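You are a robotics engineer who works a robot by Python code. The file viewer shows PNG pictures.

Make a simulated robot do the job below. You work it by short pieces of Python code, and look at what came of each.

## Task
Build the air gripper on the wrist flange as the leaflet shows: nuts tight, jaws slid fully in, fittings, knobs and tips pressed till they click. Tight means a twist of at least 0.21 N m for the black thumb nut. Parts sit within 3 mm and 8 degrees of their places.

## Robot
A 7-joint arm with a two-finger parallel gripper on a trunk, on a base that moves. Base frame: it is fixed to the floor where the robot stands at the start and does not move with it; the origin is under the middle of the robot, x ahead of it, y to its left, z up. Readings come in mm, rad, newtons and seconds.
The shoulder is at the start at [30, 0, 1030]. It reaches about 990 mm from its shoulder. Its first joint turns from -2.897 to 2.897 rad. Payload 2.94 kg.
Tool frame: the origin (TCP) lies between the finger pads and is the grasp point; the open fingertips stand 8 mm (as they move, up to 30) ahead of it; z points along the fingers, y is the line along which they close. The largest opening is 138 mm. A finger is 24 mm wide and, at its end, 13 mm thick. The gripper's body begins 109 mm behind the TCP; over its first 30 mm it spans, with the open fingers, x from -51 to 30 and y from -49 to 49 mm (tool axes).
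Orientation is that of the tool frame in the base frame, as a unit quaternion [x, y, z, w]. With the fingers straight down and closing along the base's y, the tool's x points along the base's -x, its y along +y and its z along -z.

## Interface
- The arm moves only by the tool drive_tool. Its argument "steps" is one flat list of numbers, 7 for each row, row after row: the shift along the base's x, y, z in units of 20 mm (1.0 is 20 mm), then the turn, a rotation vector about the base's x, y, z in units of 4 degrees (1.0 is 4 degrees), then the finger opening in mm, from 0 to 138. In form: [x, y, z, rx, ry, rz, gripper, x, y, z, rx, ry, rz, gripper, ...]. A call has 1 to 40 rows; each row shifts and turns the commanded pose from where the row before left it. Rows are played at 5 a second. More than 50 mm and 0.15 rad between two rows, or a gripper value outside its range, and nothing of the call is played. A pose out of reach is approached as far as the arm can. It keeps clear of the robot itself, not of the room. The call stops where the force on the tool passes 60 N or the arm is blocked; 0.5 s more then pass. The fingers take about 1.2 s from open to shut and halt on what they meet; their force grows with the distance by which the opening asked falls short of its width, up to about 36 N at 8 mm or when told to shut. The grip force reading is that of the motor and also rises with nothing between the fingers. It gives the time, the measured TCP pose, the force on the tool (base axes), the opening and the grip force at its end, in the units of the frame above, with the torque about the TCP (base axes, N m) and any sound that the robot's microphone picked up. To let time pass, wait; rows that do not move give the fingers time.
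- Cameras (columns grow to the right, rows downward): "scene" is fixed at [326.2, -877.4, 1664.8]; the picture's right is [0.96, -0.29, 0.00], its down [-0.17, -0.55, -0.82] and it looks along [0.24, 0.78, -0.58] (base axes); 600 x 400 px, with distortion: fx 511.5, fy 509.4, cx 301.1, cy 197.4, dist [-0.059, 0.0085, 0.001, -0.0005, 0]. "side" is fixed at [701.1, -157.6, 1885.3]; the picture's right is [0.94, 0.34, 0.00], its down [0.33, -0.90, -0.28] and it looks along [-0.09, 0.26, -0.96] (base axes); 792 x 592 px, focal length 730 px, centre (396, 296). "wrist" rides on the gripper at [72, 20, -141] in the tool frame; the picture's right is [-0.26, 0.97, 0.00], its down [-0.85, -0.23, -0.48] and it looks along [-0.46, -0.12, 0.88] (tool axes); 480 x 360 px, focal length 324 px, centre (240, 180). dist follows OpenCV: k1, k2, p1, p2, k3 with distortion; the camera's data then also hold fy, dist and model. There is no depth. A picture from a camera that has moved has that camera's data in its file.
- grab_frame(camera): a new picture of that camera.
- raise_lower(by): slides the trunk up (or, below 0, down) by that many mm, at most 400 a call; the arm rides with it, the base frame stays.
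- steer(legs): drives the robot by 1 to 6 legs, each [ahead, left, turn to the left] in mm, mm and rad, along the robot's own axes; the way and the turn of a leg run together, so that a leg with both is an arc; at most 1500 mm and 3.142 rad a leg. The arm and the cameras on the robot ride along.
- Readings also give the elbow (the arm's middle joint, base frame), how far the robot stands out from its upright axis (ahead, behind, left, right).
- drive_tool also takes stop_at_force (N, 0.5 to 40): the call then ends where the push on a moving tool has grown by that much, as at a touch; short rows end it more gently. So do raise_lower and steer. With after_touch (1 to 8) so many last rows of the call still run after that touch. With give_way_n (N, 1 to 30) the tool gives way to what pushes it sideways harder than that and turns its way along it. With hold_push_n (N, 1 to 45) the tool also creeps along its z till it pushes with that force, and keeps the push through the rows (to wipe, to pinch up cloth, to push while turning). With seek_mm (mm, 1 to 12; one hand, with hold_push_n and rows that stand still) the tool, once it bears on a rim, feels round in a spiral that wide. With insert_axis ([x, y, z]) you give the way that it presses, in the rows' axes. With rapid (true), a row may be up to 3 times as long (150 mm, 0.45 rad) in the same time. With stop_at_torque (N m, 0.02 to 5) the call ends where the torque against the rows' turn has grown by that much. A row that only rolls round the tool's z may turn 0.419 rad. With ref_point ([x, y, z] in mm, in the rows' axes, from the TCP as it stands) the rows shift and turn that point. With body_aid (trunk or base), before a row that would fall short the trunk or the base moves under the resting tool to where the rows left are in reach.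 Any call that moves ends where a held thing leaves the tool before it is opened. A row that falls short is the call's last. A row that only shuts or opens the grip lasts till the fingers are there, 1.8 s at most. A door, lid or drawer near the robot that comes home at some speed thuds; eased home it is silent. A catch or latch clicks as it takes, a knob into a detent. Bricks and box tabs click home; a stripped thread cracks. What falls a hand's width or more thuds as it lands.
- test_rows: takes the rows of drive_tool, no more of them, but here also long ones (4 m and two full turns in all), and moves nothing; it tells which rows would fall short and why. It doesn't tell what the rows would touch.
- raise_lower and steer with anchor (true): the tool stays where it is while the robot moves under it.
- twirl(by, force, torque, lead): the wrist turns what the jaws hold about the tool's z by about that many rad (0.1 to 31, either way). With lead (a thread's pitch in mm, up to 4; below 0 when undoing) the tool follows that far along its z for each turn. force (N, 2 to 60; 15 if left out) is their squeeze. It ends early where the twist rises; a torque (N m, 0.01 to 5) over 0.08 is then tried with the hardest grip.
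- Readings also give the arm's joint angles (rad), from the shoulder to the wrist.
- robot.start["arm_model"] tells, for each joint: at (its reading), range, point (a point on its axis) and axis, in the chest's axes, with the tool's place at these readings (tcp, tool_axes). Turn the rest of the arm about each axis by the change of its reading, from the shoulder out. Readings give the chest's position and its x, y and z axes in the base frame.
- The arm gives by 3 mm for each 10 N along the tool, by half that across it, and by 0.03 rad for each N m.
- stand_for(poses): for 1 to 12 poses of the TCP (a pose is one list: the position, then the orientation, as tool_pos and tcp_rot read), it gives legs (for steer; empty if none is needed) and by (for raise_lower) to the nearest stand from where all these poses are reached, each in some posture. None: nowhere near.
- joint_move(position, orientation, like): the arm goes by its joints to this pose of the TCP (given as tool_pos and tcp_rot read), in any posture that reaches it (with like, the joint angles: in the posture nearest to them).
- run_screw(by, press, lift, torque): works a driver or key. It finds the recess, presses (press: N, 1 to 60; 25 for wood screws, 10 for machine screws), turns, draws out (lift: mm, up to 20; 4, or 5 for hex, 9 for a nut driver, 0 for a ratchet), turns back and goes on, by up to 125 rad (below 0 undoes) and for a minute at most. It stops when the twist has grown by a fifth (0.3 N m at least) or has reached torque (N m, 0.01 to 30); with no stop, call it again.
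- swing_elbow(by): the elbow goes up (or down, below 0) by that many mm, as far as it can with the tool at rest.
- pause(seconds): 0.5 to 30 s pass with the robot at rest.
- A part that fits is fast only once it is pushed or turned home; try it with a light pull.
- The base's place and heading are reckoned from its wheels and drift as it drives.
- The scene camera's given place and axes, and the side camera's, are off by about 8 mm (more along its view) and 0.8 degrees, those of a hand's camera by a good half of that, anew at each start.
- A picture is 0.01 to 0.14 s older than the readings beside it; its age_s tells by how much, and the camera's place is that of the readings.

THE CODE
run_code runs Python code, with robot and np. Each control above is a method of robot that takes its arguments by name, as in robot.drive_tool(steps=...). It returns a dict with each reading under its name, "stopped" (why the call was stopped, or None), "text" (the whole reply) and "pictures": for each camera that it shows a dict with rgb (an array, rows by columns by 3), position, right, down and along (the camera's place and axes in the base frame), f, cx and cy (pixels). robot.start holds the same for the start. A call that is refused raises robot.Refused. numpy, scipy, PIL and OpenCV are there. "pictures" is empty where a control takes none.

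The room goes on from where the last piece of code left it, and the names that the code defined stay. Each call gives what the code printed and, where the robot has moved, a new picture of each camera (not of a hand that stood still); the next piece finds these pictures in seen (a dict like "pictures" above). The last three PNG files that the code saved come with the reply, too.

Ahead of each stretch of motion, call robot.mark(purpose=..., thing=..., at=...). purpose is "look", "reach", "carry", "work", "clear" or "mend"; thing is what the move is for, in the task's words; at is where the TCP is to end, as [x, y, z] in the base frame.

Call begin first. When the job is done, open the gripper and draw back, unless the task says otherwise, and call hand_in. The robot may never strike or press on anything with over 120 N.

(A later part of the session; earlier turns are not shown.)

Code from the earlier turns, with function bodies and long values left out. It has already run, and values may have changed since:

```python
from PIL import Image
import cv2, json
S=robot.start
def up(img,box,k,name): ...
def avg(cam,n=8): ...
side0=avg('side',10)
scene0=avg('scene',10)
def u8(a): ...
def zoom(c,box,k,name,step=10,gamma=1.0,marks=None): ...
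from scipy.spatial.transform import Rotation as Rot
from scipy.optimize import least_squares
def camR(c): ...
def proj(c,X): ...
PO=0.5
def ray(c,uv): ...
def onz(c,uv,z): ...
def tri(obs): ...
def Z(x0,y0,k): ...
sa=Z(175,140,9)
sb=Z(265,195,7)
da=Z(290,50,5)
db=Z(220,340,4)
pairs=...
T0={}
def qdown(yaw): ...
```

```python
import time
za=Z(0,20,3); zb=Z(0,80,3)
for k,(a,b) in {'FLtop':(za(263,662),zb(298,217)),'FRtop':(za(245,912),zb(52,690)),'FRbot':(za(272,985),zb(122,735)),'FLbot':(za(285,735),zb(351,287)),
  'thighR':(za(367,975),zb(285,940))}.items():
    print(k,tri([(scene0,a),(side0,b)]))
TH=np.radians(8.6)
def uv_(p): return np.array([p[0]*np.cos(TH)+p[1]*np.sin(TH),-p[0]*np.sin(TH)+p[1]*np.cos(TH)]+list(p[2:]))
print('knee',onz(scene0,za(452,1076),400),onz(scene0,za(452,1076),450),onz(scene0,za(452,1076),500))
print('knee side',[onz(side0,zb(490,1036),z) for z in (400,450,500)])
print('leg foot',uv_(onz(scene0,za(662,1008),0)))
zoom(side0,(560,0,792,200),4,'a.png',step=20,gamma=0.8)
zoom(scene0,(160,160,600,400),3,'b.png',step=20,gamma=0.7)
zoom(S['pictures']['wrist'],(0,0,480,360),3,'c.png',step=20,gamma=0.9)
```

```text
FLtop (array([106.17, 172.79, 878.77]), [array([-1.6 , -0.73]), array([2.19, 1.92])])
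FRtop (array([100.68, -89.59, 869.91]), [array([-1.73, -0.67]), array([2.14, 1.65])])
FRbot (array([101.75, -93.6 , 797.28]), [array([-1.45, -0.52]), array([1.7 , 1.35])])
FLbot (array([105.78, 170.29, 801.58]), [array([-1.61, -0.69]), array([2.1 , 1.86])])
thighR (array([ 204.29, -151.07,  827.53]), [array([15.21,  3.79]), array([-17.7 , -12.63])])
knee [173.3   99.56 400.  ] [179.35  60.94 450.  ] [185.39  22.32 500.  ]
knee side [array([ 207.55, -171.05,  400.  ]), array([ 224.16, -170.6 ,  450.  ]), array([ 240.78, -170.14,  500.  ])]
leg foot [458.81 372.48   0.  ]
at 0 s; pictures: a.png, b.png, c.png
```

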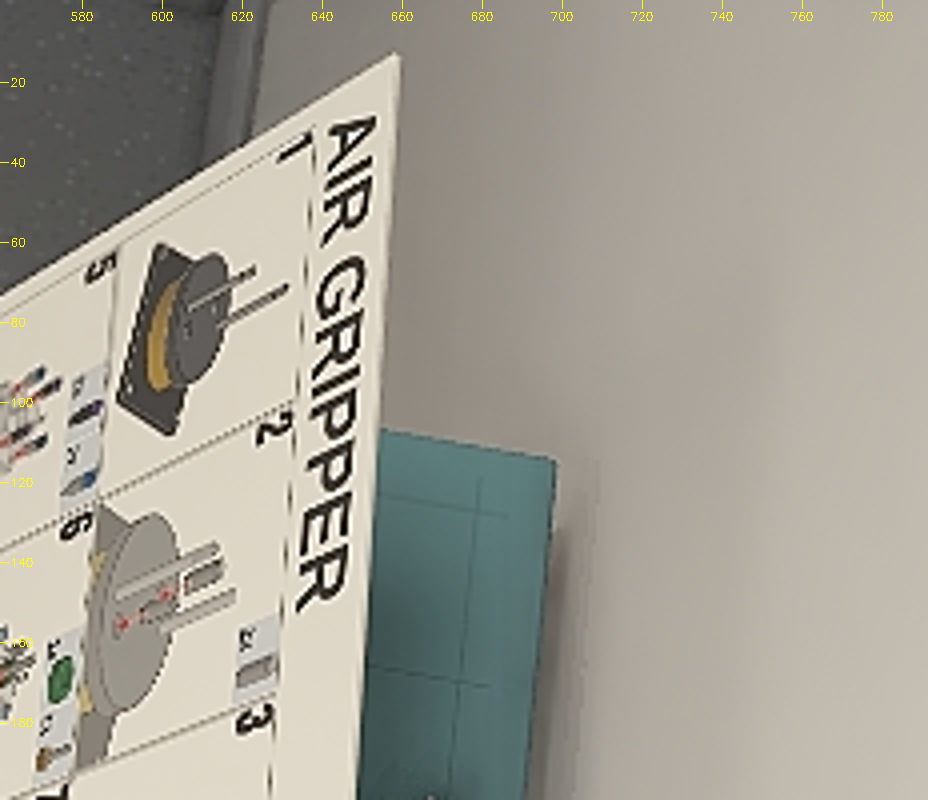

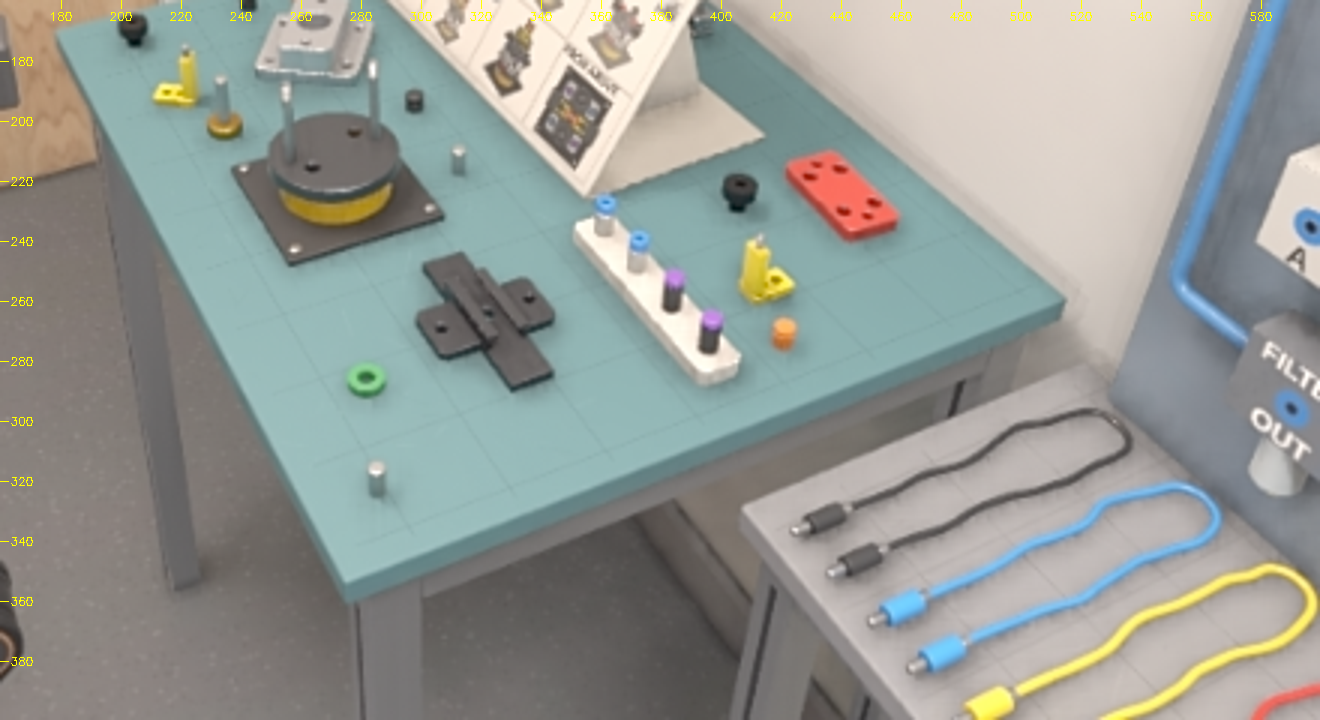

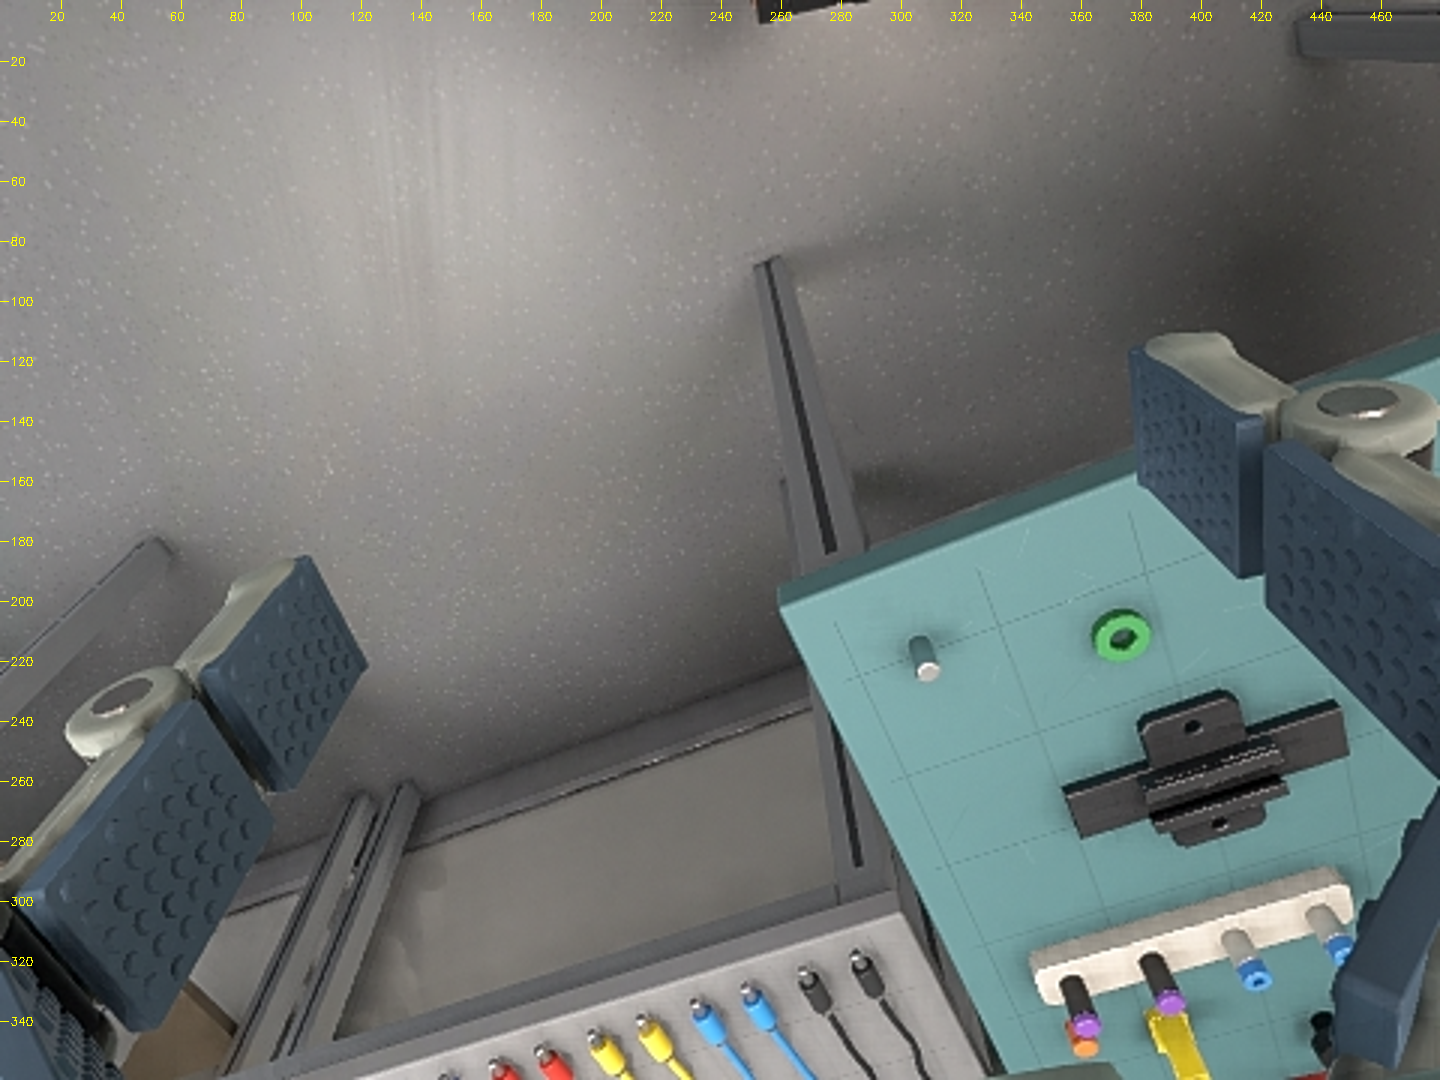

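```python
def xy_(p): return np.array([p[0]*np.cos(TH)-p[1]*np.sin(TH),p[0]*np.sin(TH)+p[1]*np.cos(TH)]+list(p[2:]))
print('Lknee',tri([(scene0,za(452,1076)),(side0,zb(597,645))]))
for u in (700,740,780,820,860,900,940):
  for v in (50,-146):
    p=xy_((u,v,895)); r=robot.stand_for(poses=[list(map(float,p))+qdown(8.6)]); print(u,v,r['legs'],r['by'])
print('wall',[uv_(onz(side0,uv,0)) for uv in [(612,20),(609.5,40)]],[uv_(onz(side0,uv,100)) for uv in [(625,10),(622,30)]])
```

```text
Lknee (array([169.03, 101.05, 402.2 ]), [array([-1.68, -0.53]), array([1.76, 1.66])])
700 50 [[150.0, 0.0, 0.0]] 0.0
700 -146 [[150.0, 0.0, 0.0]] 0.0
740 50 [[150.0, 75.0, 0.0]] 0.0
740 -146 [[225.0, 0.0, 0.0]] 0.0
780 50 [[225.0, 0.0, 0.0]] 0.0
780 -146 [[225.0, 0.0, 0.0]] 0.0
820 50 [[225.0, 75.0, 0.0]] 0.0
820 -146 [[225.0, 0.0, 0.0]] 100.0
860 50 [[225.0, 150.0, 0.0]] 100.0
860 -146 [[225.0, 0.0, 0.0]] 100.0
900 50 [[225.0, 150.0, 0.0]] 100.0
900 -146 [[225.0, 0.0, 0.0]] 100.0
940 50 [[225.0, 150.0, 0.0]] 100.0
940 -146 None None
wall [array([1035.7 , 1244.07,    0.  ]), array([1036.38, 1173.14,    0.  ])] [array([1048.99, 1204.86,  100.  ]), array([1047.96, 1136.76,  100.  ])]
at 0 s; pictures: scene, wrist, side
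```

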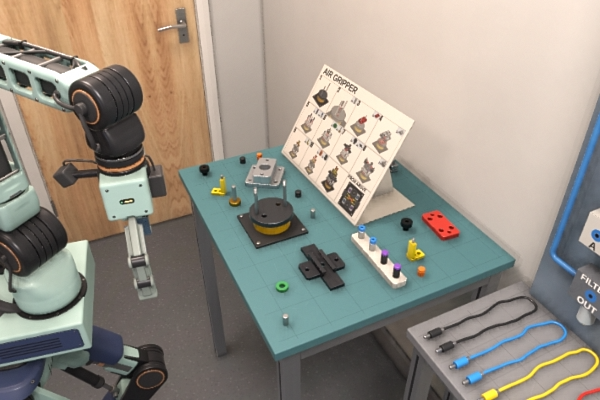

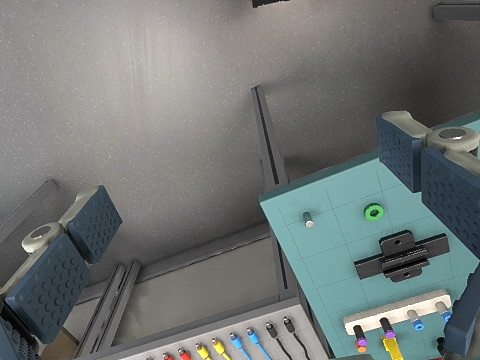

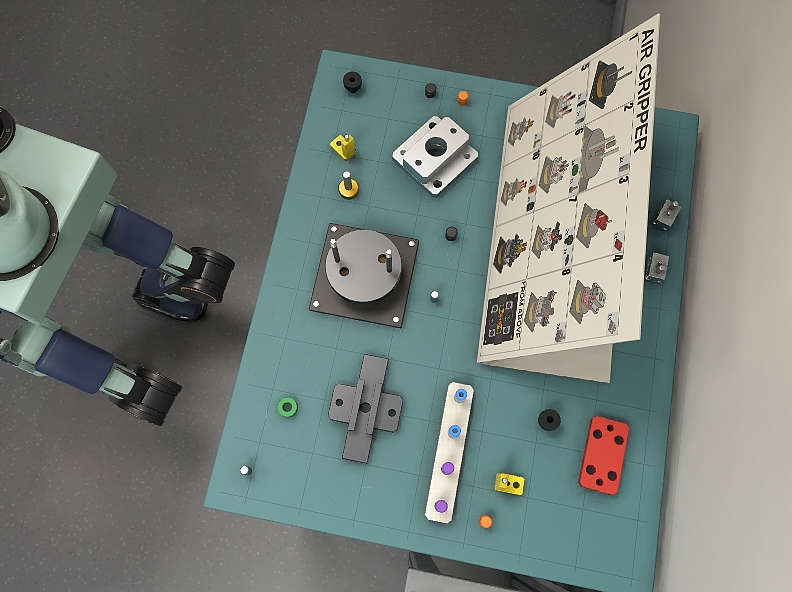

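```python
w0=S['pictures']['wrist']; zc=Z(0,0,3)
wobs={'dowel2':zc(928,671),'ring':zc(1122,641),'railW':zc(1192,727),'railE':zc(1220,824),'pur2':zc(1087,1028),'pur1':zc(1171,1003),'blue2':zc(1257,980),'tableSW':zc(780,607)}
pairs['tableSW']=(Z(160,160,3)(346,585),(204,506))
def pert(c,d):
    c=dict(c); R=Rot.from_rotvec(np.radians(d[3:6])).as_matrix()@camR(c)
    c['position']=c['position']+d[:3]; c['right'],c['down'],c['along']=R.T; return c
keys=list(pairs)
def res(p):
    cs=[pert(scene0,p[0:6]),pert(side0,p[6:12]),pert(w0,p[12:18])]; X=p[18:].reshape(-1,3); r=[]
    for k,x in zip(keys,X):
        r+=list((proj(cs[0],x)-pairs[k][0])/.4)+list((proj(cs[1],x)-pairs[k][1])/.4)
        if k in wobs: r+=list((proj(cs[2],x)-wobs[k])/.5)
    D=dict(zip(keys,X))
    for a,b in [('tableNW','tableSW'),('nut1','nut2'),('dowel1','dowel2'),('tip1','tip2'),('fing1hole','fing2hole'),('knob1','knob2'),('leafBL','leafBR'),('fing1pin','fing2pin'),('screwNW','screwSE'),('holeW','holeE')]:
        r.append((D[a][2]-D[b][2])/1.0)
    r+=list(p[0:3]/6)+list(p[3:6]/.6)+list(p[6:9]/6)+list(p[9:12]/.6)+list(p[12:15]/3)+list(p[15:18]/.35)
    return np.array(r)
o=least_squares(res,np.r_[np.zeros(18),np.array([T0[k] for k in keys]).ravel()],loss='soft_l1')
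print(o.x[:18].reshape(3,6),np.sqrt(np.mean(o.fun**2)))
T1=dict(zip(keys,o.x[18:].reshape(-1,3))); sceneC=pert(scene0,o.x[:6]); sideC=pert(side0,o.x[6:12])
for k in keys: print(k,T1[k],uv_(T1[k])[:2])
for nm,uv in [('jaw1',(668,212)),('jaw2',(658,265))]: print(nm,uv_(onz(sideC,uv,T1['tableSW'][2]+20)))
AM=S['arm_model']
def fk(q,full=False):
    R=np.eye(3);t=np.zeros(3);pts=[]
    for i in range(7):
        a=np.array(AM['axis'][i]);a/=np.linalg.norm(a);p=np.array(AM['point'][i]);pts.append(R@p+t)
        Ri=Rot.from_rotvec(a*(q[i]-AM['at'][i])).as_matrix()
        t=t+R@(p-Ri@p);R=R@Ri
    tcp=R@np.array(AM['tcp'])+t; Rt=R@np.array(AM['tool_axes']).T
    return (tcp,Rt,np.array(pts)) if full else (tcp,Rt)
for q4 in (0.035,0.1,0.2,0.3,0.5,0.7,2.3,2.565):
    t,R,pts=fk([0,0,0,q4,0,0,0],True); print(q4,np.linalg.norm(pts[5]-pts[1]))
print(fk([0]*7,True))
```

```text
[[ 0.46  5.66 -0.89 -0.36  0.3   0.31]
 [ 0.09 -2.88  8.58 -0.45 -0.18  0.32]
 [-0.14 -0.38 -1.07 -0.04  0.14 -0.18]] 0.3070392961848404
screwNW [477.68 176.24 857.51] [498.66 102.83]
screwSW [495.95  57.94 857.07] [499.04 -16.87]
screwSE [614.37  76.34 857.73] [618.88 -16.39]
holeW [524.07 107.75 897.71] [534.29  28.17]
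holeE [568.78 145.26 897.75] [584.1   58.58]
studWtop [508.46 121.02 975.66] [520.84  43.63]
studEtop [583.25 133.29 974.6 ] [596.62  44.57]
dowel1 [655.47 126.8  873.23] [667.06  27.35]
dowel2 [ 494.69 -196.44  873.35] [ 459.76 -268.21]
piston [474.3  247.19 905.01] [505.93 173.49]
nut1 [416.64 414.65 874.28] [473.96 347.68]
nut2 [865.69  12.07 874.25] [ 857.76 -117.52]
knob1 [536.59 449.39 864.18] [597.76 364.1 ]
knob2 [646.9  230.37 864.03] [674.07 131.05]
tip1 [589.7  451.76 867.8 ] [650.63 358.5 ]
tip2 [ 825.2  -146.45  867.89] [ 794.03 -268.2 ]
bore [581.11 343.77 887.33] [625.98 253.  ]
bodyh1 [597.02 378.26 887.6 ] [646.87 284.74]
bodyh2 [564.83 309.74 887.08] [604.8 221.8]
bodyc1 [560.43 390.13 860.54] [612.47 301.94]
bodyc2 [533.31 330.28 860.5 ] [576.71 246.81]
bodyc3 [600.66 298.4  861.86] [638.53 205.22]
bodyc4 [628.42 357.77 862.36] [674.85 259.77]
fing1pin [453.18 302.7  908.7 ] [493.35 231.53]
fing1hole [432.43 312.58 855.78] [474.31 244.4 ]
fing2pin [827.37 -90.13 908.88] [ 804.59 -212.84]
fing2hole [850.32 -86.39 855.76] [ 827.84 -212.57]
ring [514.1  -96.34 857.48] [ 493.91 -172.13]
railW [580.75 -64.58 857.77] [ 564.57 -150.7 ]
railE [655.92 -52.69 858.42] [ 640.66 -150.19]
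railC [618.35 -59.15 859.42] [ 602.55 -150.95]
blue1 [738.11  -0.87 894.6 ] [ 729.68 -111.24]
blue2 [745.65 -50.12 895.02] [ 729.77 -161.06]
pur1 [752.85 -99.87 895.83] [ 729.45 -211.33]
pur2 [ 760.58 -149.11  896.64] [ 729.73 -261.16]
redN [949.74  32.51 860.63] [ 943.92 -109.87]
redS [955.82 -43.52 861.37] [ 938.57 -185.96]
redNW [935.43  18.04 861.52] [ 927.61 -122.04]
redNE [965.52  20.32 861.36] [ 957.7  -124.29]
redSW [939.95 -31.93 861.62] [ 924.61 -172.13]
redSE [969.63 -29.38 861.77] [ 954.33 -174.05]
leafBR [746.46  57.4  853.12] [746.65 -54.87]
leafBL [662.57 468.44 853.27] [725.17 364.09]
leafTL [ 808.91  497.96 1112.98] [874.28 371.4 ]
leafTR [ 895.74   89.54 1110.08] [899.05 -45.41]
standR [934.29  95.91 851.03] [938.13 -44.88]
tableNW [343.2  465.78 844.94] [408.99 409.22]
tableSW [ 456.43 -261.38  844.7 ] [ 412.21 -326.69]
jaw1 [989.69 227.43 864.7 ]
jaw2 [983.8  140.36 864.7 ]
0.035 711.1346371449605
0.1 712.5765480177554
0.2 713.3253102890932
0.3 712.2914754300277
0.5 704.8908082757987
0.7 690.4485360075352
2.3 352.5611135170246
2.565 267.5913943258205
(array([ 29.99,   0.02, 982.05]), array([[ 1., -0., -0.],
       [ 0.,  1., -0.],
       [ 0.,  0.,  1.]]), array([[  30.  ,    0.  , -140.  ],
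       [  30.  ,    0.  ,    0.  ],
       [  29.99,   -0.03,  107.98],
       [  64.17,   -0.04,  360.01],
       [  29.92,   -0.01,  471.96],
       [  29.97,    0.01,  710.05],
       [  29.96,    0.01,  780.05]]))
at 0 s; pictures: none, as the robot has not moved
```

```python
def leg_to(xy,head,cur):
    d=np.array(xy[:2])-cur[:2]; h=cur[2]; d=np.array([[np.cos(h),np.sin(h)],[-np.sin(h),np.cos(h)]])@d; th=head-h
    if abs(th)<1e-6: return [float(d[0]),float(d[1]),0.]
    A=np.array([[np.sin(th)/th,-(1-np.cos(th))/th],[(1-np.cos(th))/th,np.sin(th)/th]]); a=np.linalg.solve(A,d)
    return [float(a[0]),float(a[1]),float(th)]
leg=leg_to(xy_((266,85)),TH,np.array(S['robot x, y, heading'])); print(leg)
robot.mark(purpose='reach',thing='dowel pin (step up to the table)',at=[float(v) for v in xy_((527,-154,1130))])
r=robot.steer(legs=[leg],stop_at_force=20); print(r['text'])
```

```text
[258.47100325557, 100.55693672868061, 0.14709831567151233]
time_s: 6.2
tool_pos: [534.2, -82.0, 1130.9]
tcp_rot: [-0.074, 0.997, 0.0, 0.0]
wrist_force: [0.1, -1.3, 0.0]
moment: [0.03, -0.01, -0.04]
opening: 138.1
gripper_force: 0.0
joint angles: [0.738, -0.148, -0.056, 1.782, -0.009, 1.506, -0.792]
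elbow: [253.7, 131.2, 1392.4]
trunk travel left (down, up): [-250.0, 204.0]
robot x, y, heading: [240.8, 118.7, 0.149]
stands out: [312.0, 283.0, 283.0, 332.0]
chest position: [242.1, 115.2, 1029.9]
chest axes: [[0.9891, 0.1474, 0.0002], [-0.1474, 0.9891, 0.0001], [-0.0001, -0.0001, 1.0]]
at 6 s; pictures: scene, wrist, side
```

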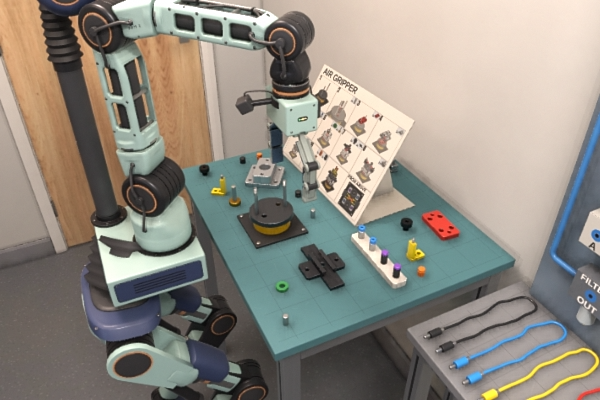

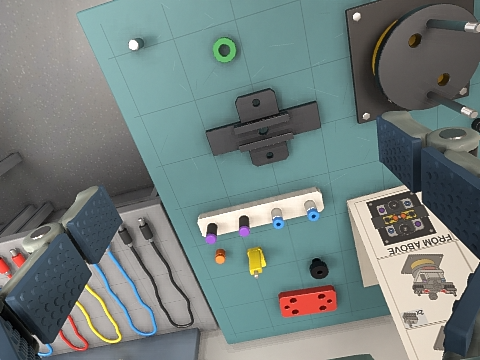

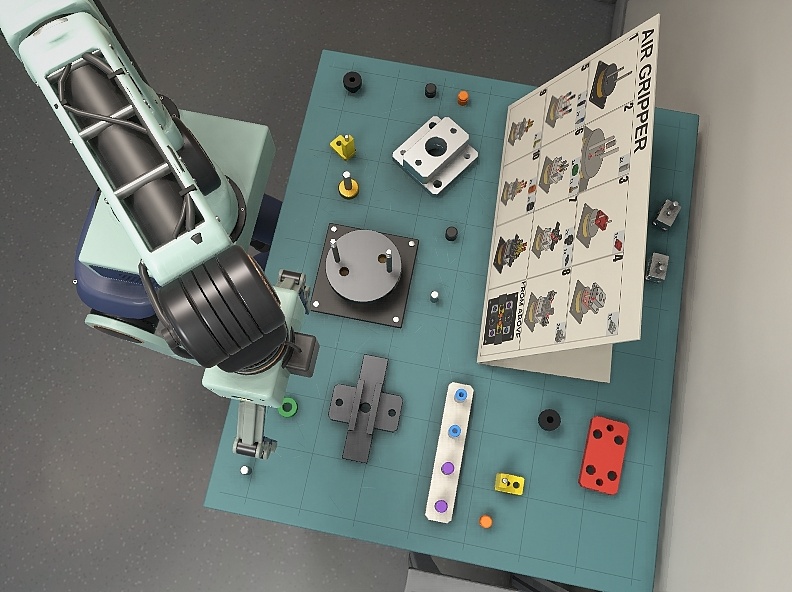

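```python
print({k:v for k,v in r.items() if k not in('pictures','text')})
g=robot.grab_frame(camera='wrist'); print({k:v for k,v in g.items() if k not in('pictures','text')}); print({k:(v.tolist() if hasattr(v,'tolist') else v) for k,v in g['pictures']['wrist'].items() if k!='rgb'})
print({k:(v.tolist() if hasattr(v,'tolist') else v) for k,v in w0.items() if k!='rgb'})
w1=avg('wrist',6)
zoom(w1,(0,0,480,360),3,'a.png',step=20,marks=[proj(w1,T1[k]) for k in keys])
zoom(w1,(340,0,480,130),8,'b.png',step=10)
zoom(w1,(350,180,480,330),8,'c.png',step=10)
```

```text
{'stopped': None, 'time_s': 6.2, 'tool_pos': [534.2, -82.0, 1130.9], 'tcp_rot': [-0.074, 0.997, 0.0, 0.0], 'wrist_force': [0.1, -1.3, 0.0], 'moment': [0.03, -0.01, -0.04], 'opening': 138.1, 'gripper_force': 0.0, 'joint angles': [0.738, -0.148, -0.056, 1.782, -0.009, 1.506, -0.792], 'elbow': [253.7, 131.2, 1392.4], 'trunk travel left (down, up)': [-250.0, 204.0], 'robot x, y, heading': [240.8, 118.7, 0.149], 'stands out': [312.0, 283.0, 283.0, 332.0], 'chest position': [242.1, 115.2, 1029.9], 'chest axes': [[0.9891, 0.1474, 0.0002], [-0.1474, 0.9891, 0.0001], [-0.0001, -0.0001, 1.0]]}
{'stopped': None, 'taken': ''}
{'position': [460.8, -73.6, 1271.6], 'right': [0.1174, 0.9931, -0.0001], 'down': [0.8732, -0.1032, 0.4762], 'along': [0.4729, -0.0561, -0.8794], 'f': 324.2, 'cx': 240.0, 'cy': 180.0, 'age_s': 0.051}
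{'position': [189.2, -219.6, 1271.8], 'right': [0.2612, 0.9653, 0.0004], 'down': [0.8487, -0.2299, 0.4762], 'along': [0.4597, -0.1241, -0.8793], 'f': 324.2, 'cx': 240.0, 'cy': 180.0, 'age_s': 0.047}
at 6 s; pictures: a.png, b.png, c.png
```

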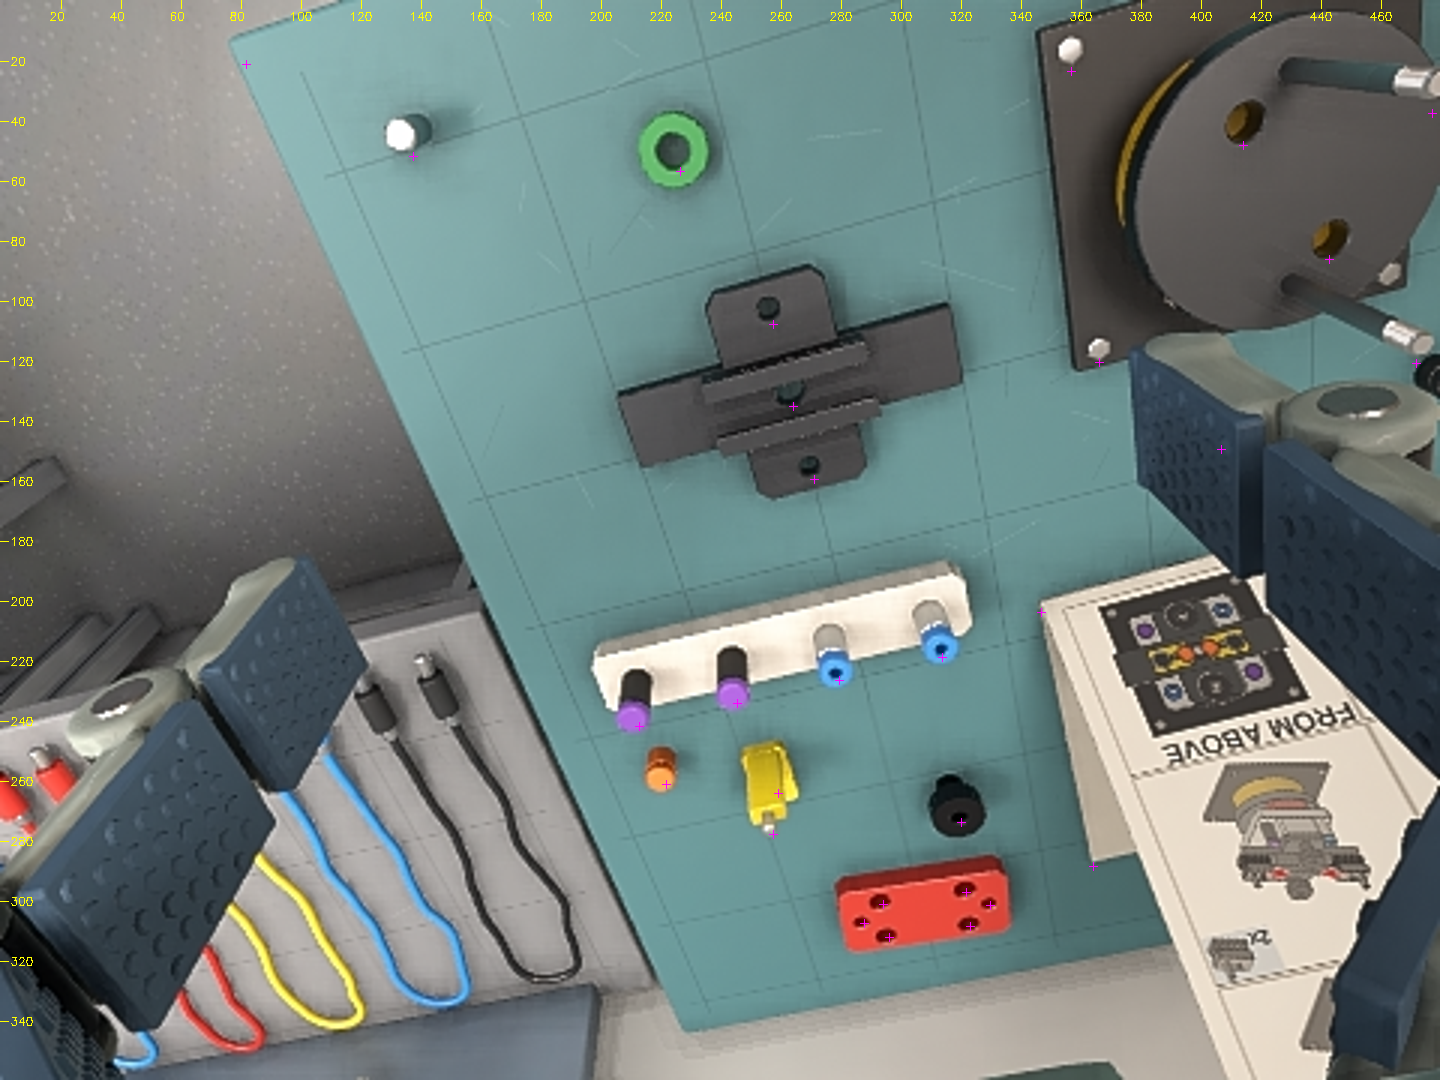

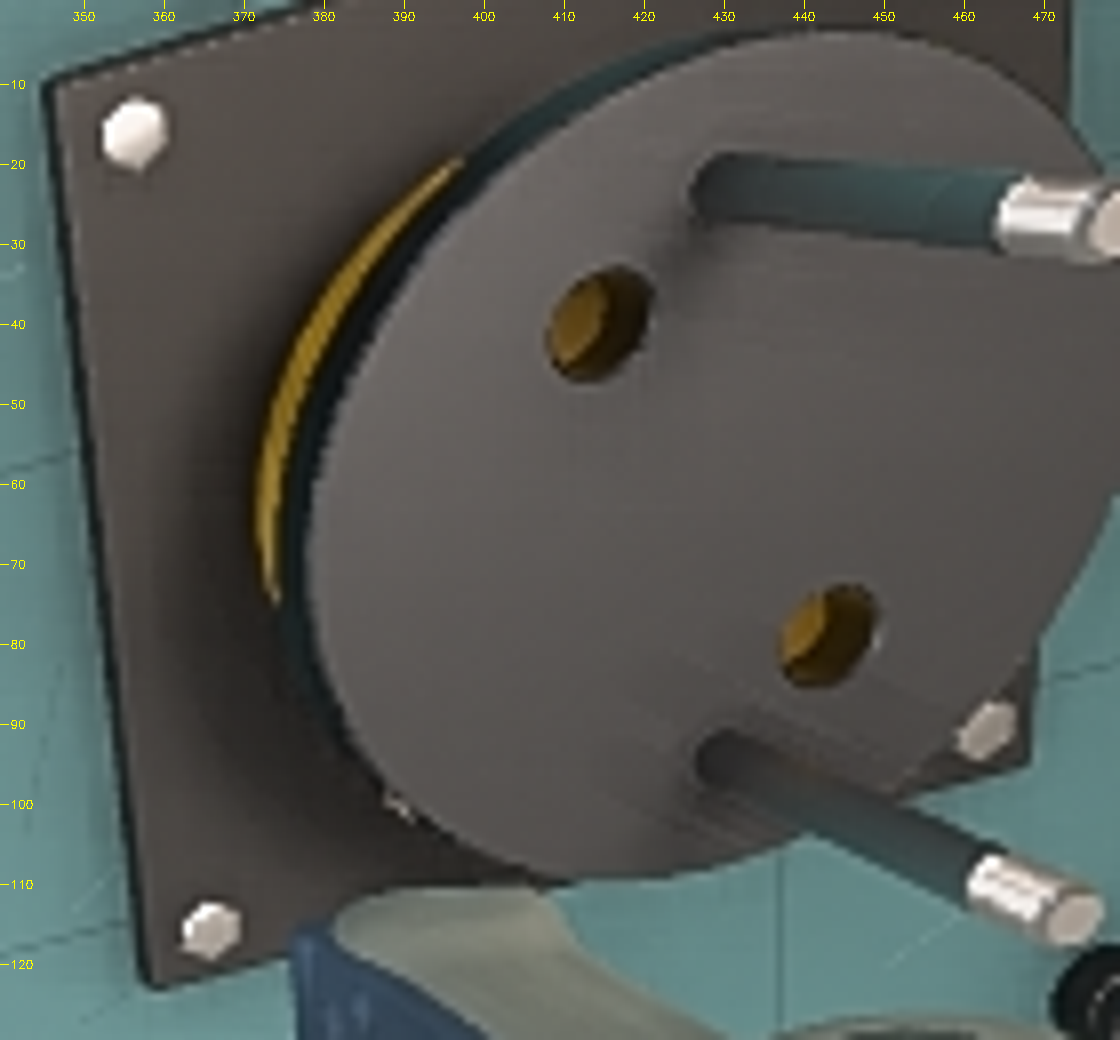

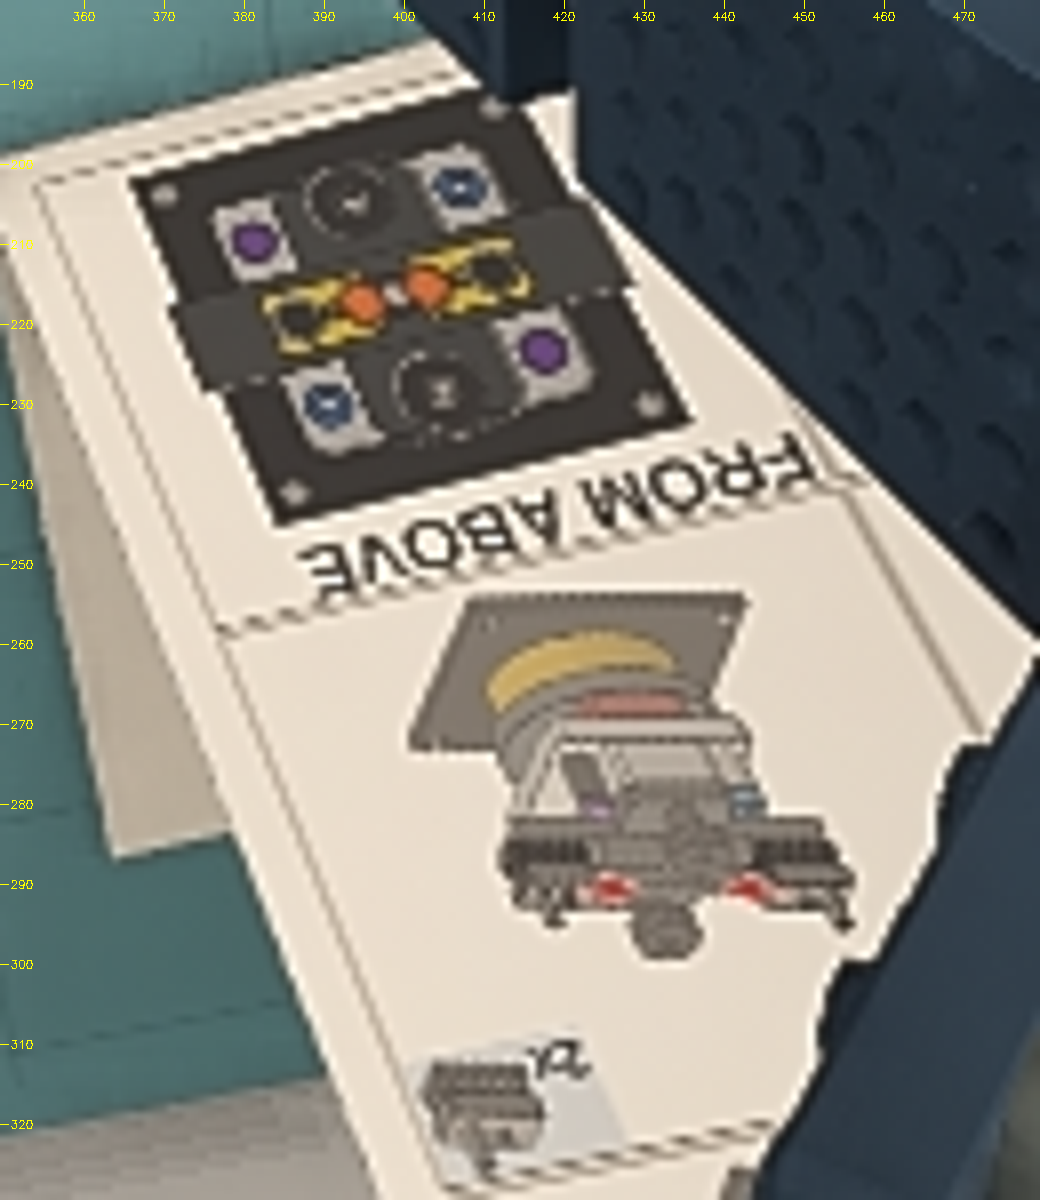

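```python
print(r['pictures'].keys(), seen['wrist']['position'])
RZ=Rot.from_euler('z',TH).as_matrix()   # table frame (u,v,z) -> base
def cam_uv(c):
    c=dict(c)
    for k in('position','right','down','along'): c[k]=RZ.T@np.array(c[k],float)
    return c
az=np.arctan2(.2612,.9653); tl=np.arcsin(.4762)
R_tc0=np.array([[-np.sin(az),np.cos(az),0],[-np.cos(tl)*np.cos(az),-np.cos(tl)*np.sin(az),-np.sin(tl)],[-np.sin(tl)*np.cos(az),-np.sin(tl)*np.sin(az),np.cos(tl)]]).T
t_tc0=np.array([72.1,19.6,-141.2])
def tool_of(c):   # c in uv frame, nominal
    Rt=camR(c)@R_tc0.T; return c['position']-Rt@t_tc0,Rt
HE=np.zeros(6)
def wcam(c,he=None):
    he=HE if he is None else he
    p,Rt=tool_of(c); R=Rt@Rot.from_rotvec(np.radians(he[3:6])).as_matrix()@R_tc0
    d=dict(c); d['position']=p+Rt@(t_tc0+he[:3]); d['right'],d['down'],d['along']=R.T; d['tp']=p; d['tR']=Rt; return d
IM={'scene':cam_uv(scene0),'side':cam_uv(side0),'w0':cam_uv(w0),'w1':cam_uv(w1)}
print(tool_of(IM['w1']),uv_(r['tool_pos']))
OBS={'scene':{k:v[0] for k,v in pairs.items()},'side':{k:v[1] for k,v in pairs.items()},'w0':wobs}
zb_=Z(340,0,8)
OBS['w1']={'dowel2':zc(400,134),'ring':zc(673,150),'railW':zc(768,308),'railE':zc(809,465),'pur2':zc(631,719),'pur1':zc(733,696),'blue2':zc(835,674),'blue1':zc(940,649),
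 'tableSW':zc(229,40),'tip2':zc(661,778),'nut2':zc(959,814),'fing2pin':zc(769,828),'redN':zc(988,903),'redS':zc(861,922),'redNW':zc(964,889),'redNE':zc(968,924),'redSW':zc(880,902),'redSE':zc(886,937),
 'leafBR':zc(1039,602),'standR':zc(1093,861),'holeW':zb_(600,324),'holeE':zb_(828,636),'screwSW':zb_(135,132),'screwSE':zb_(211,930),'studEtop':zb_(1074,918)}
LM={k:uv_(v) for k,v in T1.items()}
SAMEZ=[('tableNW','tableSW'),('nut1','nut2'),('dowel1','dowel2'),('tip1','tip2'),('fing1hole','fing2hole'),('knob1','knob2'),('leafBL','leafBR'),('fing1pin','fing2pin'),('screwNW','screwSE'),('holeW','holeE'),('railW','railE'),('redN','redS')]
from scipy.sparse import lil_matrix
def bundle(verbose=True,extra=None,sp=0.25,sr=0.04):
    global HE,CAM,LM
    ws=[k for k in OBS if k not in('scene','side')]
    cnt={}
    for im in OBS:
        for k in OBS[im]: cnt[k]=cnt.get(k,0)+1
    ks=[k for k in cnt if cnt[k]>=2]
    for k in ks:
        if k not in LM: LM[k]=tri([((wcam(IM[im]) if im in ws else CAM[im]),OBS[im][k]) for im in OBS if k in OBS[im]])[0]
    idx={k:i for i,k in enumerate(ks)}; n0=18+6*len(ws)
    pre={im:(np.array([idx[k] for k in OBS[im] if k in idx],int),np.array([OBS[im][k] for k in OBS[im] if k in idx],float).reshape(-1,2)) for im in OBS}
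    def cams(p):
        C={'scene':pert(IM['scene'],p[0:6]),'side':pert(IM['side'],p[6:12])}
        for i,w in enumerate(ws): C[w]=pert(wcam(IM[w],p[12:18]),p[18+6*i:24+6*i])
        return C
    def f(p):
        C=cams(p); X=p[n0:].reshape(-1,3); rr=[]
        for im in OBS:
            ii,uv=pre[im]; rr.append(((proj(C[im],X[ii])-uv)/(0.5 if im in('scene','side','w0','w1') else 0.3)).ravel())
        rr.append([(X[idx[a],2]-X[idx[b],2])/0.7 for a,b in SAMEZ if a in idx and b in idx])
        rr+=[p[0:3]/12,p[3:6]/.8,p[6:9]/12,p[9:12]/.8,p[12:15]/3,p[15:18]/.35]
        for i,w in enumerate(ws):
            s=np.array([10,10,.5,.05,.05,.6]) if w in DRIFT else np.array([sp]*3+[sr]*3)
            rr.append(p[18+6*i:24+6*i]/s)
        if extra: rr.append(extra(p[12:18],{k:X[i] for k,i in idx.items()}))
        return np.concatenate([np.asarray(a,float) for a in rr])
    x0=np.r_[np.zeros(n0),np.array([LM[k] for k in ks]).ravel()]; x0[12:18]=HE
    o=least_squares(f,x0,loss='soft_l1',f_scale=1.5); p=o.x
    HE=p[12:18].copy(); CAM=cams(p); LM.update(dict(zip(ks,p[n0:].reshape(-1,3))))
    cov=np.linalg.inv(o.jac.T@o.jac)
    if verbose:
        print('rms',np.sqrt(np.mean(o.fun**2)),'HE',HE,'+-',np.sqrt(np.diag(cov))[12:18])
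        for i,w in enumerate(ws): print(w,p[18+6*i:24+6*i])
        for im in OBS:
            for k in OBS[im]:
                if k in idx:
                    e=proj(CAM[im],LM[k])-OBS[im][k]
                    if np.abs(e).max()>1.0: print('  off',im,k,e)
DRIFT={'w0'}
bundle()
for k in LM: print(k,LM[k])
```

```text
dict_keys([]) [ 460.8  -73.6 1271.6]
(array([ 516.64, -161.55, 1130.4 ]), array([[-1.,  0., -0.],
       [ 0.,  1., -0.],
       [ 0., -0., -1.]])) [ 515.93 -160.96 1130.9 ]
rms 0.3044038684976146 HE [-0.93 -0.69  0.45 -0.23 -0.   -0.03] +- [2.96 2.95 2.94 0.22 0.18 0.29]
w0 [-7.25 -0.33  0.1  -0.   -0.01 -0.18]
w1 [ 0.01 -0.   -0.03  0.    0.01  0.  ]
screwNW [491.28 101.61 863.6 ]
screwSW [491.69 -17.01 862.71]
screwSE [610.95 -16.78 863.75]
holeW [526.39  27.83 902.27]
holeE [576.01  57.87 902.27]
studWtop [513.18  43.36 980.18]
studEtop [588.79  43.67 980.1 ]
dowel1 [658.61  26.91 878.55]
dowel2 [ 452.22 -266.8   878.55]
piston [498.48 172.23 910.02]
nut1 [466.75 345.65 878.77]
nut2 [ 848.23 -116.86  878.7 ]
knob1 [589.88 361.22 869.77]
knob2 [665.6  129.77 869.72]
tip1 [642.41 355.8  873.15]
tip2 [ 784.8  -266.77  873.15]
bore [617.86 250.98 892.76]
bodyh1 [638.63 282.45 893.07]
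bodyh2 [596.79 220.03 892.45]
bodyc1 [604.4  299.62 866.02]
bodyc2 [568.9  244.84 866.02]
bodyc3 [630.31 203.46 867.52]
bodyc4 [666.43 257.56 868.12]
fing1pin [486.02 229.78 913.9 ]
fing1hole [467.16 242.32 861.55]
fing2pin [ 795.33 -211.7   913.98]
fing2hole [ 818.36 -211.7   861.58]
ring [ 486.25 -171.27  862.85]
railW [ 556.45 -150.16  863.59]
railE [ 632.09 -149.5   863.72]
railC [ 594.51 -150.48  865.2 ]
blue1 [ 720.77 -111.09  900.76]
blue2 [ 720.97 -160.59  900.98]
pur1 [ 720.72 -210.21  901.23]
pur2 [ 720.67 -260.1   902.21]
redN [ 933.29 -110.07  867.96]
redS [ 928.3  -185.49  868.07]
redNW [ 917.33 -122.    868.24]
redNE [ 947.17 -124.22  868.35]
redSW [ 914.38 -171.62  868.44]
redSE [ 943.73 -173.67  869.26]
leafBR [737.56 -55.06 858.64]
leafBL [716.49 361.31 858.72]
leafTL [ 864.42  368.41 1117.44]
leafTR [ 889.07  -45.23 1114.51]
standR [928.01 -44.93 856.97]
tableNW [402.37 406.08 850.5 ]
tableSW [ 404.63 -324.97  850.45]
at 6 s; pictures: none, as the robot has not moved
```

```python
def tcam(he=None):   # camera in the tool frame
    he=HE if he is None else he
    R=Rot.from_rotvec(np.radians(he[3:6])).as_matrix()@R_tc0
    return dict(position=t_tc0+he[:3],right=R[:,0],down=R[:,1],along=R[:,2],f=324.2,cx=240.,cy=180.)
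def pad(op,zt,s,L=33,w=12):
    return np.array([[w,s*op/2,zt-L],[w,s*op/2,zt],[-w,s*op/2,zt],[-w,s*op/2,zt-L]])
tc=tcam(np.zeros(6))
zoom(w1,(0,170,140,350),7,'a.png',gamma=0.6,marks=[proj(tc,pad(138.1,8,-1))])
zoom(w1,(360,100,480,280),7,'b.png',gamma=0.6,marks=[proj(tc,pad(138.1,8,1))])
```

```text
at 6 s; pictures: a.png, b.png
```

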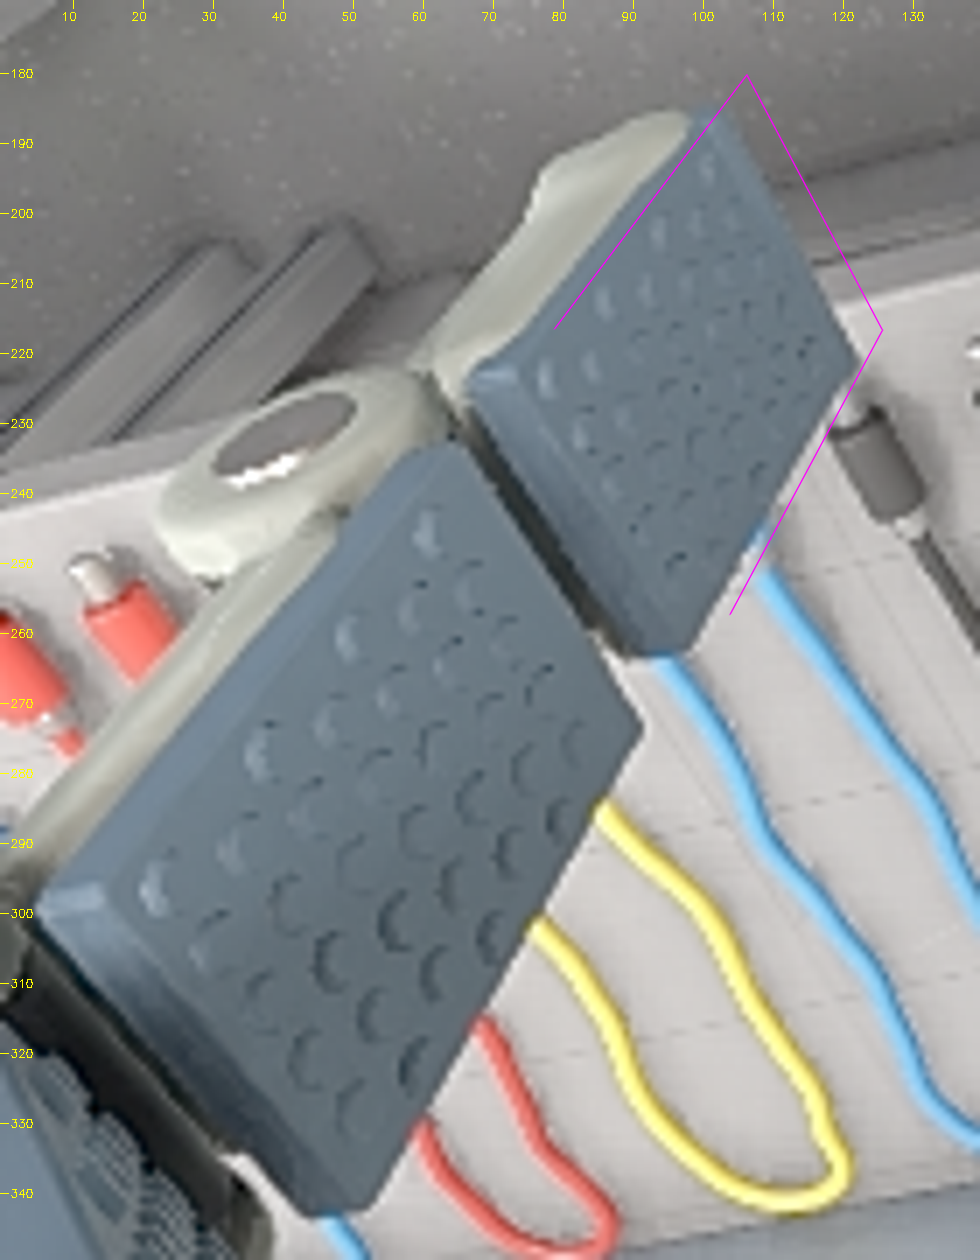

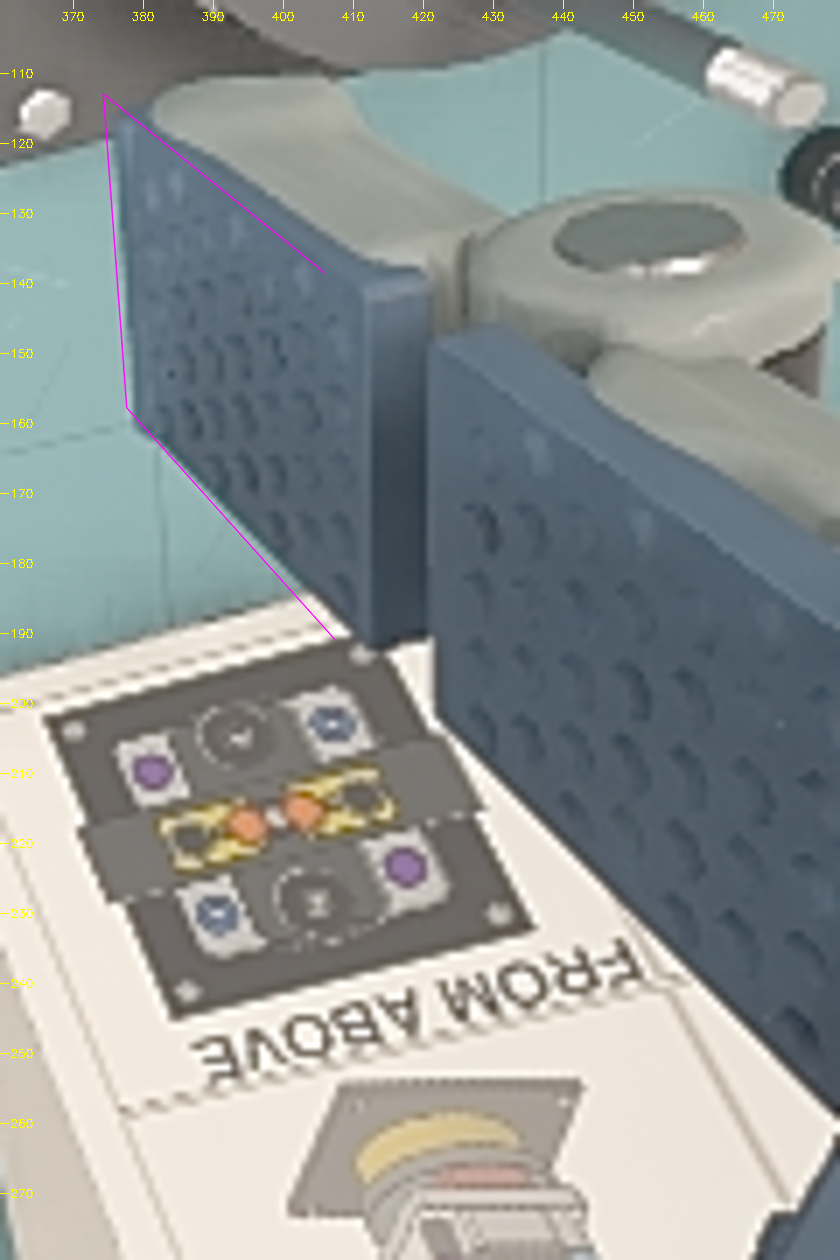

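```python
R0=np.diag([-1.,1,-1])
def Ry(yaw,tilt=None):
    R=Rot.from_euler('z',yaw,degrees=True).as_matrix()@R0
    if tilt is not None: R=Rot.from_rotvec(np.radians(tilt)).as_matrix()@R
    return R
def yaw_of(R): return np.degrees(np.arctan2(-R[1,0],-R[0,0]))
def tilt_of(R): z=R[:,2]; return np.degrees(np.cross([0,0,-1],z))[:2]
ST={'op':138.}
def now():
    c=cam_uv(robot.grab_frame(camera='wrist')['pictures']['wrist']); return tool_of(c)
def plan(wps,v=36.,a=9.,rad=35.,w=0.13,start=None,vend=None):
    # wps: (pos,R,opening) in the table frame; opening applies on the way to that point
    p0,Rs=start if start is not None else now()
    Ps=[np.array(p0,float)]; Rr=[Rs]; ops=[]
    for p,R,op in wps:
        Ps.append(np.array(p,float)); Rr.append(Rr[-1] if R is None else R); ops.append(op)
    n=len(wps); rv=[Rot.from_matrix(Rr[i+1]@Rr[i].T).as_rotvec() for i in range(n)]
    L=np.array([max(np.linalg.norm(Ps[i+1]-Ps[i]),np.linalg.norm(rv[i])*v/w,1e-3) for i in range(n)]); cs=np.r_[0,np.cumsum(L)]
    def at(s):
        i=int(np.clip(np.searchsorted(cs,s)-1,0,n-1)); t=(s-cs[i])/L[i]
        return Ps[i]+t*(Ps[i+1]-Ps[i]),Rot.from_rotvec(rv[i]*t).as_matrix()@Rr[i],i
    def sm(s):
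        p,R,i=at(s)
        for j in range(1,n):
            rr=min(rad,L[j-1]*.5,L[j]*.5)
            if abs(s-cs[j])<rr:
                t=(s-cs[j]+rr)/(2*rr); pa,Ra,_=at(cs[j]-rr); pb,Rb,_=at(cs[j]+rr)
                p=(1-t)**2*pa+2*t*(1-t)*Ps[j]+t*t*pb
                e=(1-t)**2*Rot.from_matrix(Ra@Rr[j].T).as_rotvec()+t*t*Rot.from_matrix(Rb@Rr[j].T).as_rotvec()
                R=Rot.from_rotvec(e).as_matrix()@Rr[j]
        return p,R,i
    N=1
    while True:
        sp=np.array([min(v,a*(k+.6),a*(N-k-.4)) for k in range(N)])
        if sp.sum()>=cs[-1]: break
        N+=1
    ss=np.cumsum(sp)*cs[-1]/sp.sum(); rows=[]; pp,Rp=Ps[0],Rr[0]; op=ST['op']; path=[]
    for s in ss:
        p,R,i=sm(min(s,cs[-1]))
        for j in range(i+1):
            if ops[j] is not None: op=ops[j]
        rows.append(list(RZ@(p-pp)/20)+list(RZ@np.degrees(Rot.from_matrix(R@Rp.T).as_rotvec())/4)+[op]); pp,Rp=p,R; path.append(p)
    return np.array(rows),np.array(path)
LOG=[]
def run(rows,quiet=False,**kw):
    global last
    rows=np.atleast_2d(np.array(rows,float))
    for i in range(0,len(rows),40):
        last=robot.drive_tool(steps=[float(x) for x in rows[i:i+40].ravel()],**kw)
        if last['stopped']: break
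    ST['op']=float(rows[-1,6]); LOG.append(last['text'])
    if not quiet: rep(last)
    return last
def rep(r):
    p,R=now(); known=('time_s','tool_pos','tcp_rot','wrist_force','moment','opening','gripper_force','joint angles','elbow','trunk travel','robot x','stands out','chest ')
    ex=[l for l in r['text'].split('\n') if not l.startswith(known)]
    print('t',r.get('time_s'),'p',p,'yaw %.2f'%yaw_of(R),'tilt',tilt_of(R),'F',RZ.T@np.array(r['wrist_force']),'M',RZ.T@np.array(r['moment']),'op',r['opening'],'gf',r['gripper_force'],'| stop:',r['stopped'],ex)
def go(wps,test=False,pk={},**kw):
    rows,path=plan(wps,**pk)
    if test:
        print(len(rows),robot.test_rows(steps=[float(x) for x in rows[:40].ravel()])['text']); return
    return run(rows,**kw)
def mark(purpose,thing,p): robot.mark(purpose=purpose,thing=thing,at=[round(float(x),1) for x in RZ@np.array(p,float)])
def snap(name,n=4):
    IM[name]=cam_uv(avg('wrist',n)); return wcam(IM[name])
def grip(op,n=1,**kw): return run([[0,0,0,0,0,0,op]]*n,**kw)
d2=LM['dowel2']
wp=[((d2[0],d2[1],990),Ry(-48),40),((d2[0],d2[1],935),Ry(-48),40)]
go(wp,test=True)
mark('reach','dowel pin',(d2[0],d2[1],895))
go(wp)
c=snap('w2'); print(last['joint angles'],last['chest position'],last['robot x, y, heading'])
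zoom(c,(120,60,360,260),5,'a.png',marks=[proj(c,d2)])
```

```text
12 every row is in reach
t 8.8 p [ 451.28 -265.89  934.35] yaw -47.80 tilt [0.21 0.18] F [-0.3   0.04 -0.4 ] M [0.01 0.02 0.02] op 39.9 gf 0.1 | stop: None ["joints allow a turn about the tool's z of: [3.316, -2.618]"]
[0.906, 0.126, -0.232, 2.068, 0.035, 0.955, -0.326] [242.3, 115.3, 1029.9] [240.9, 118.8, 0.149]
at 9 s; pictures: scene, wrist, side, a.png
```

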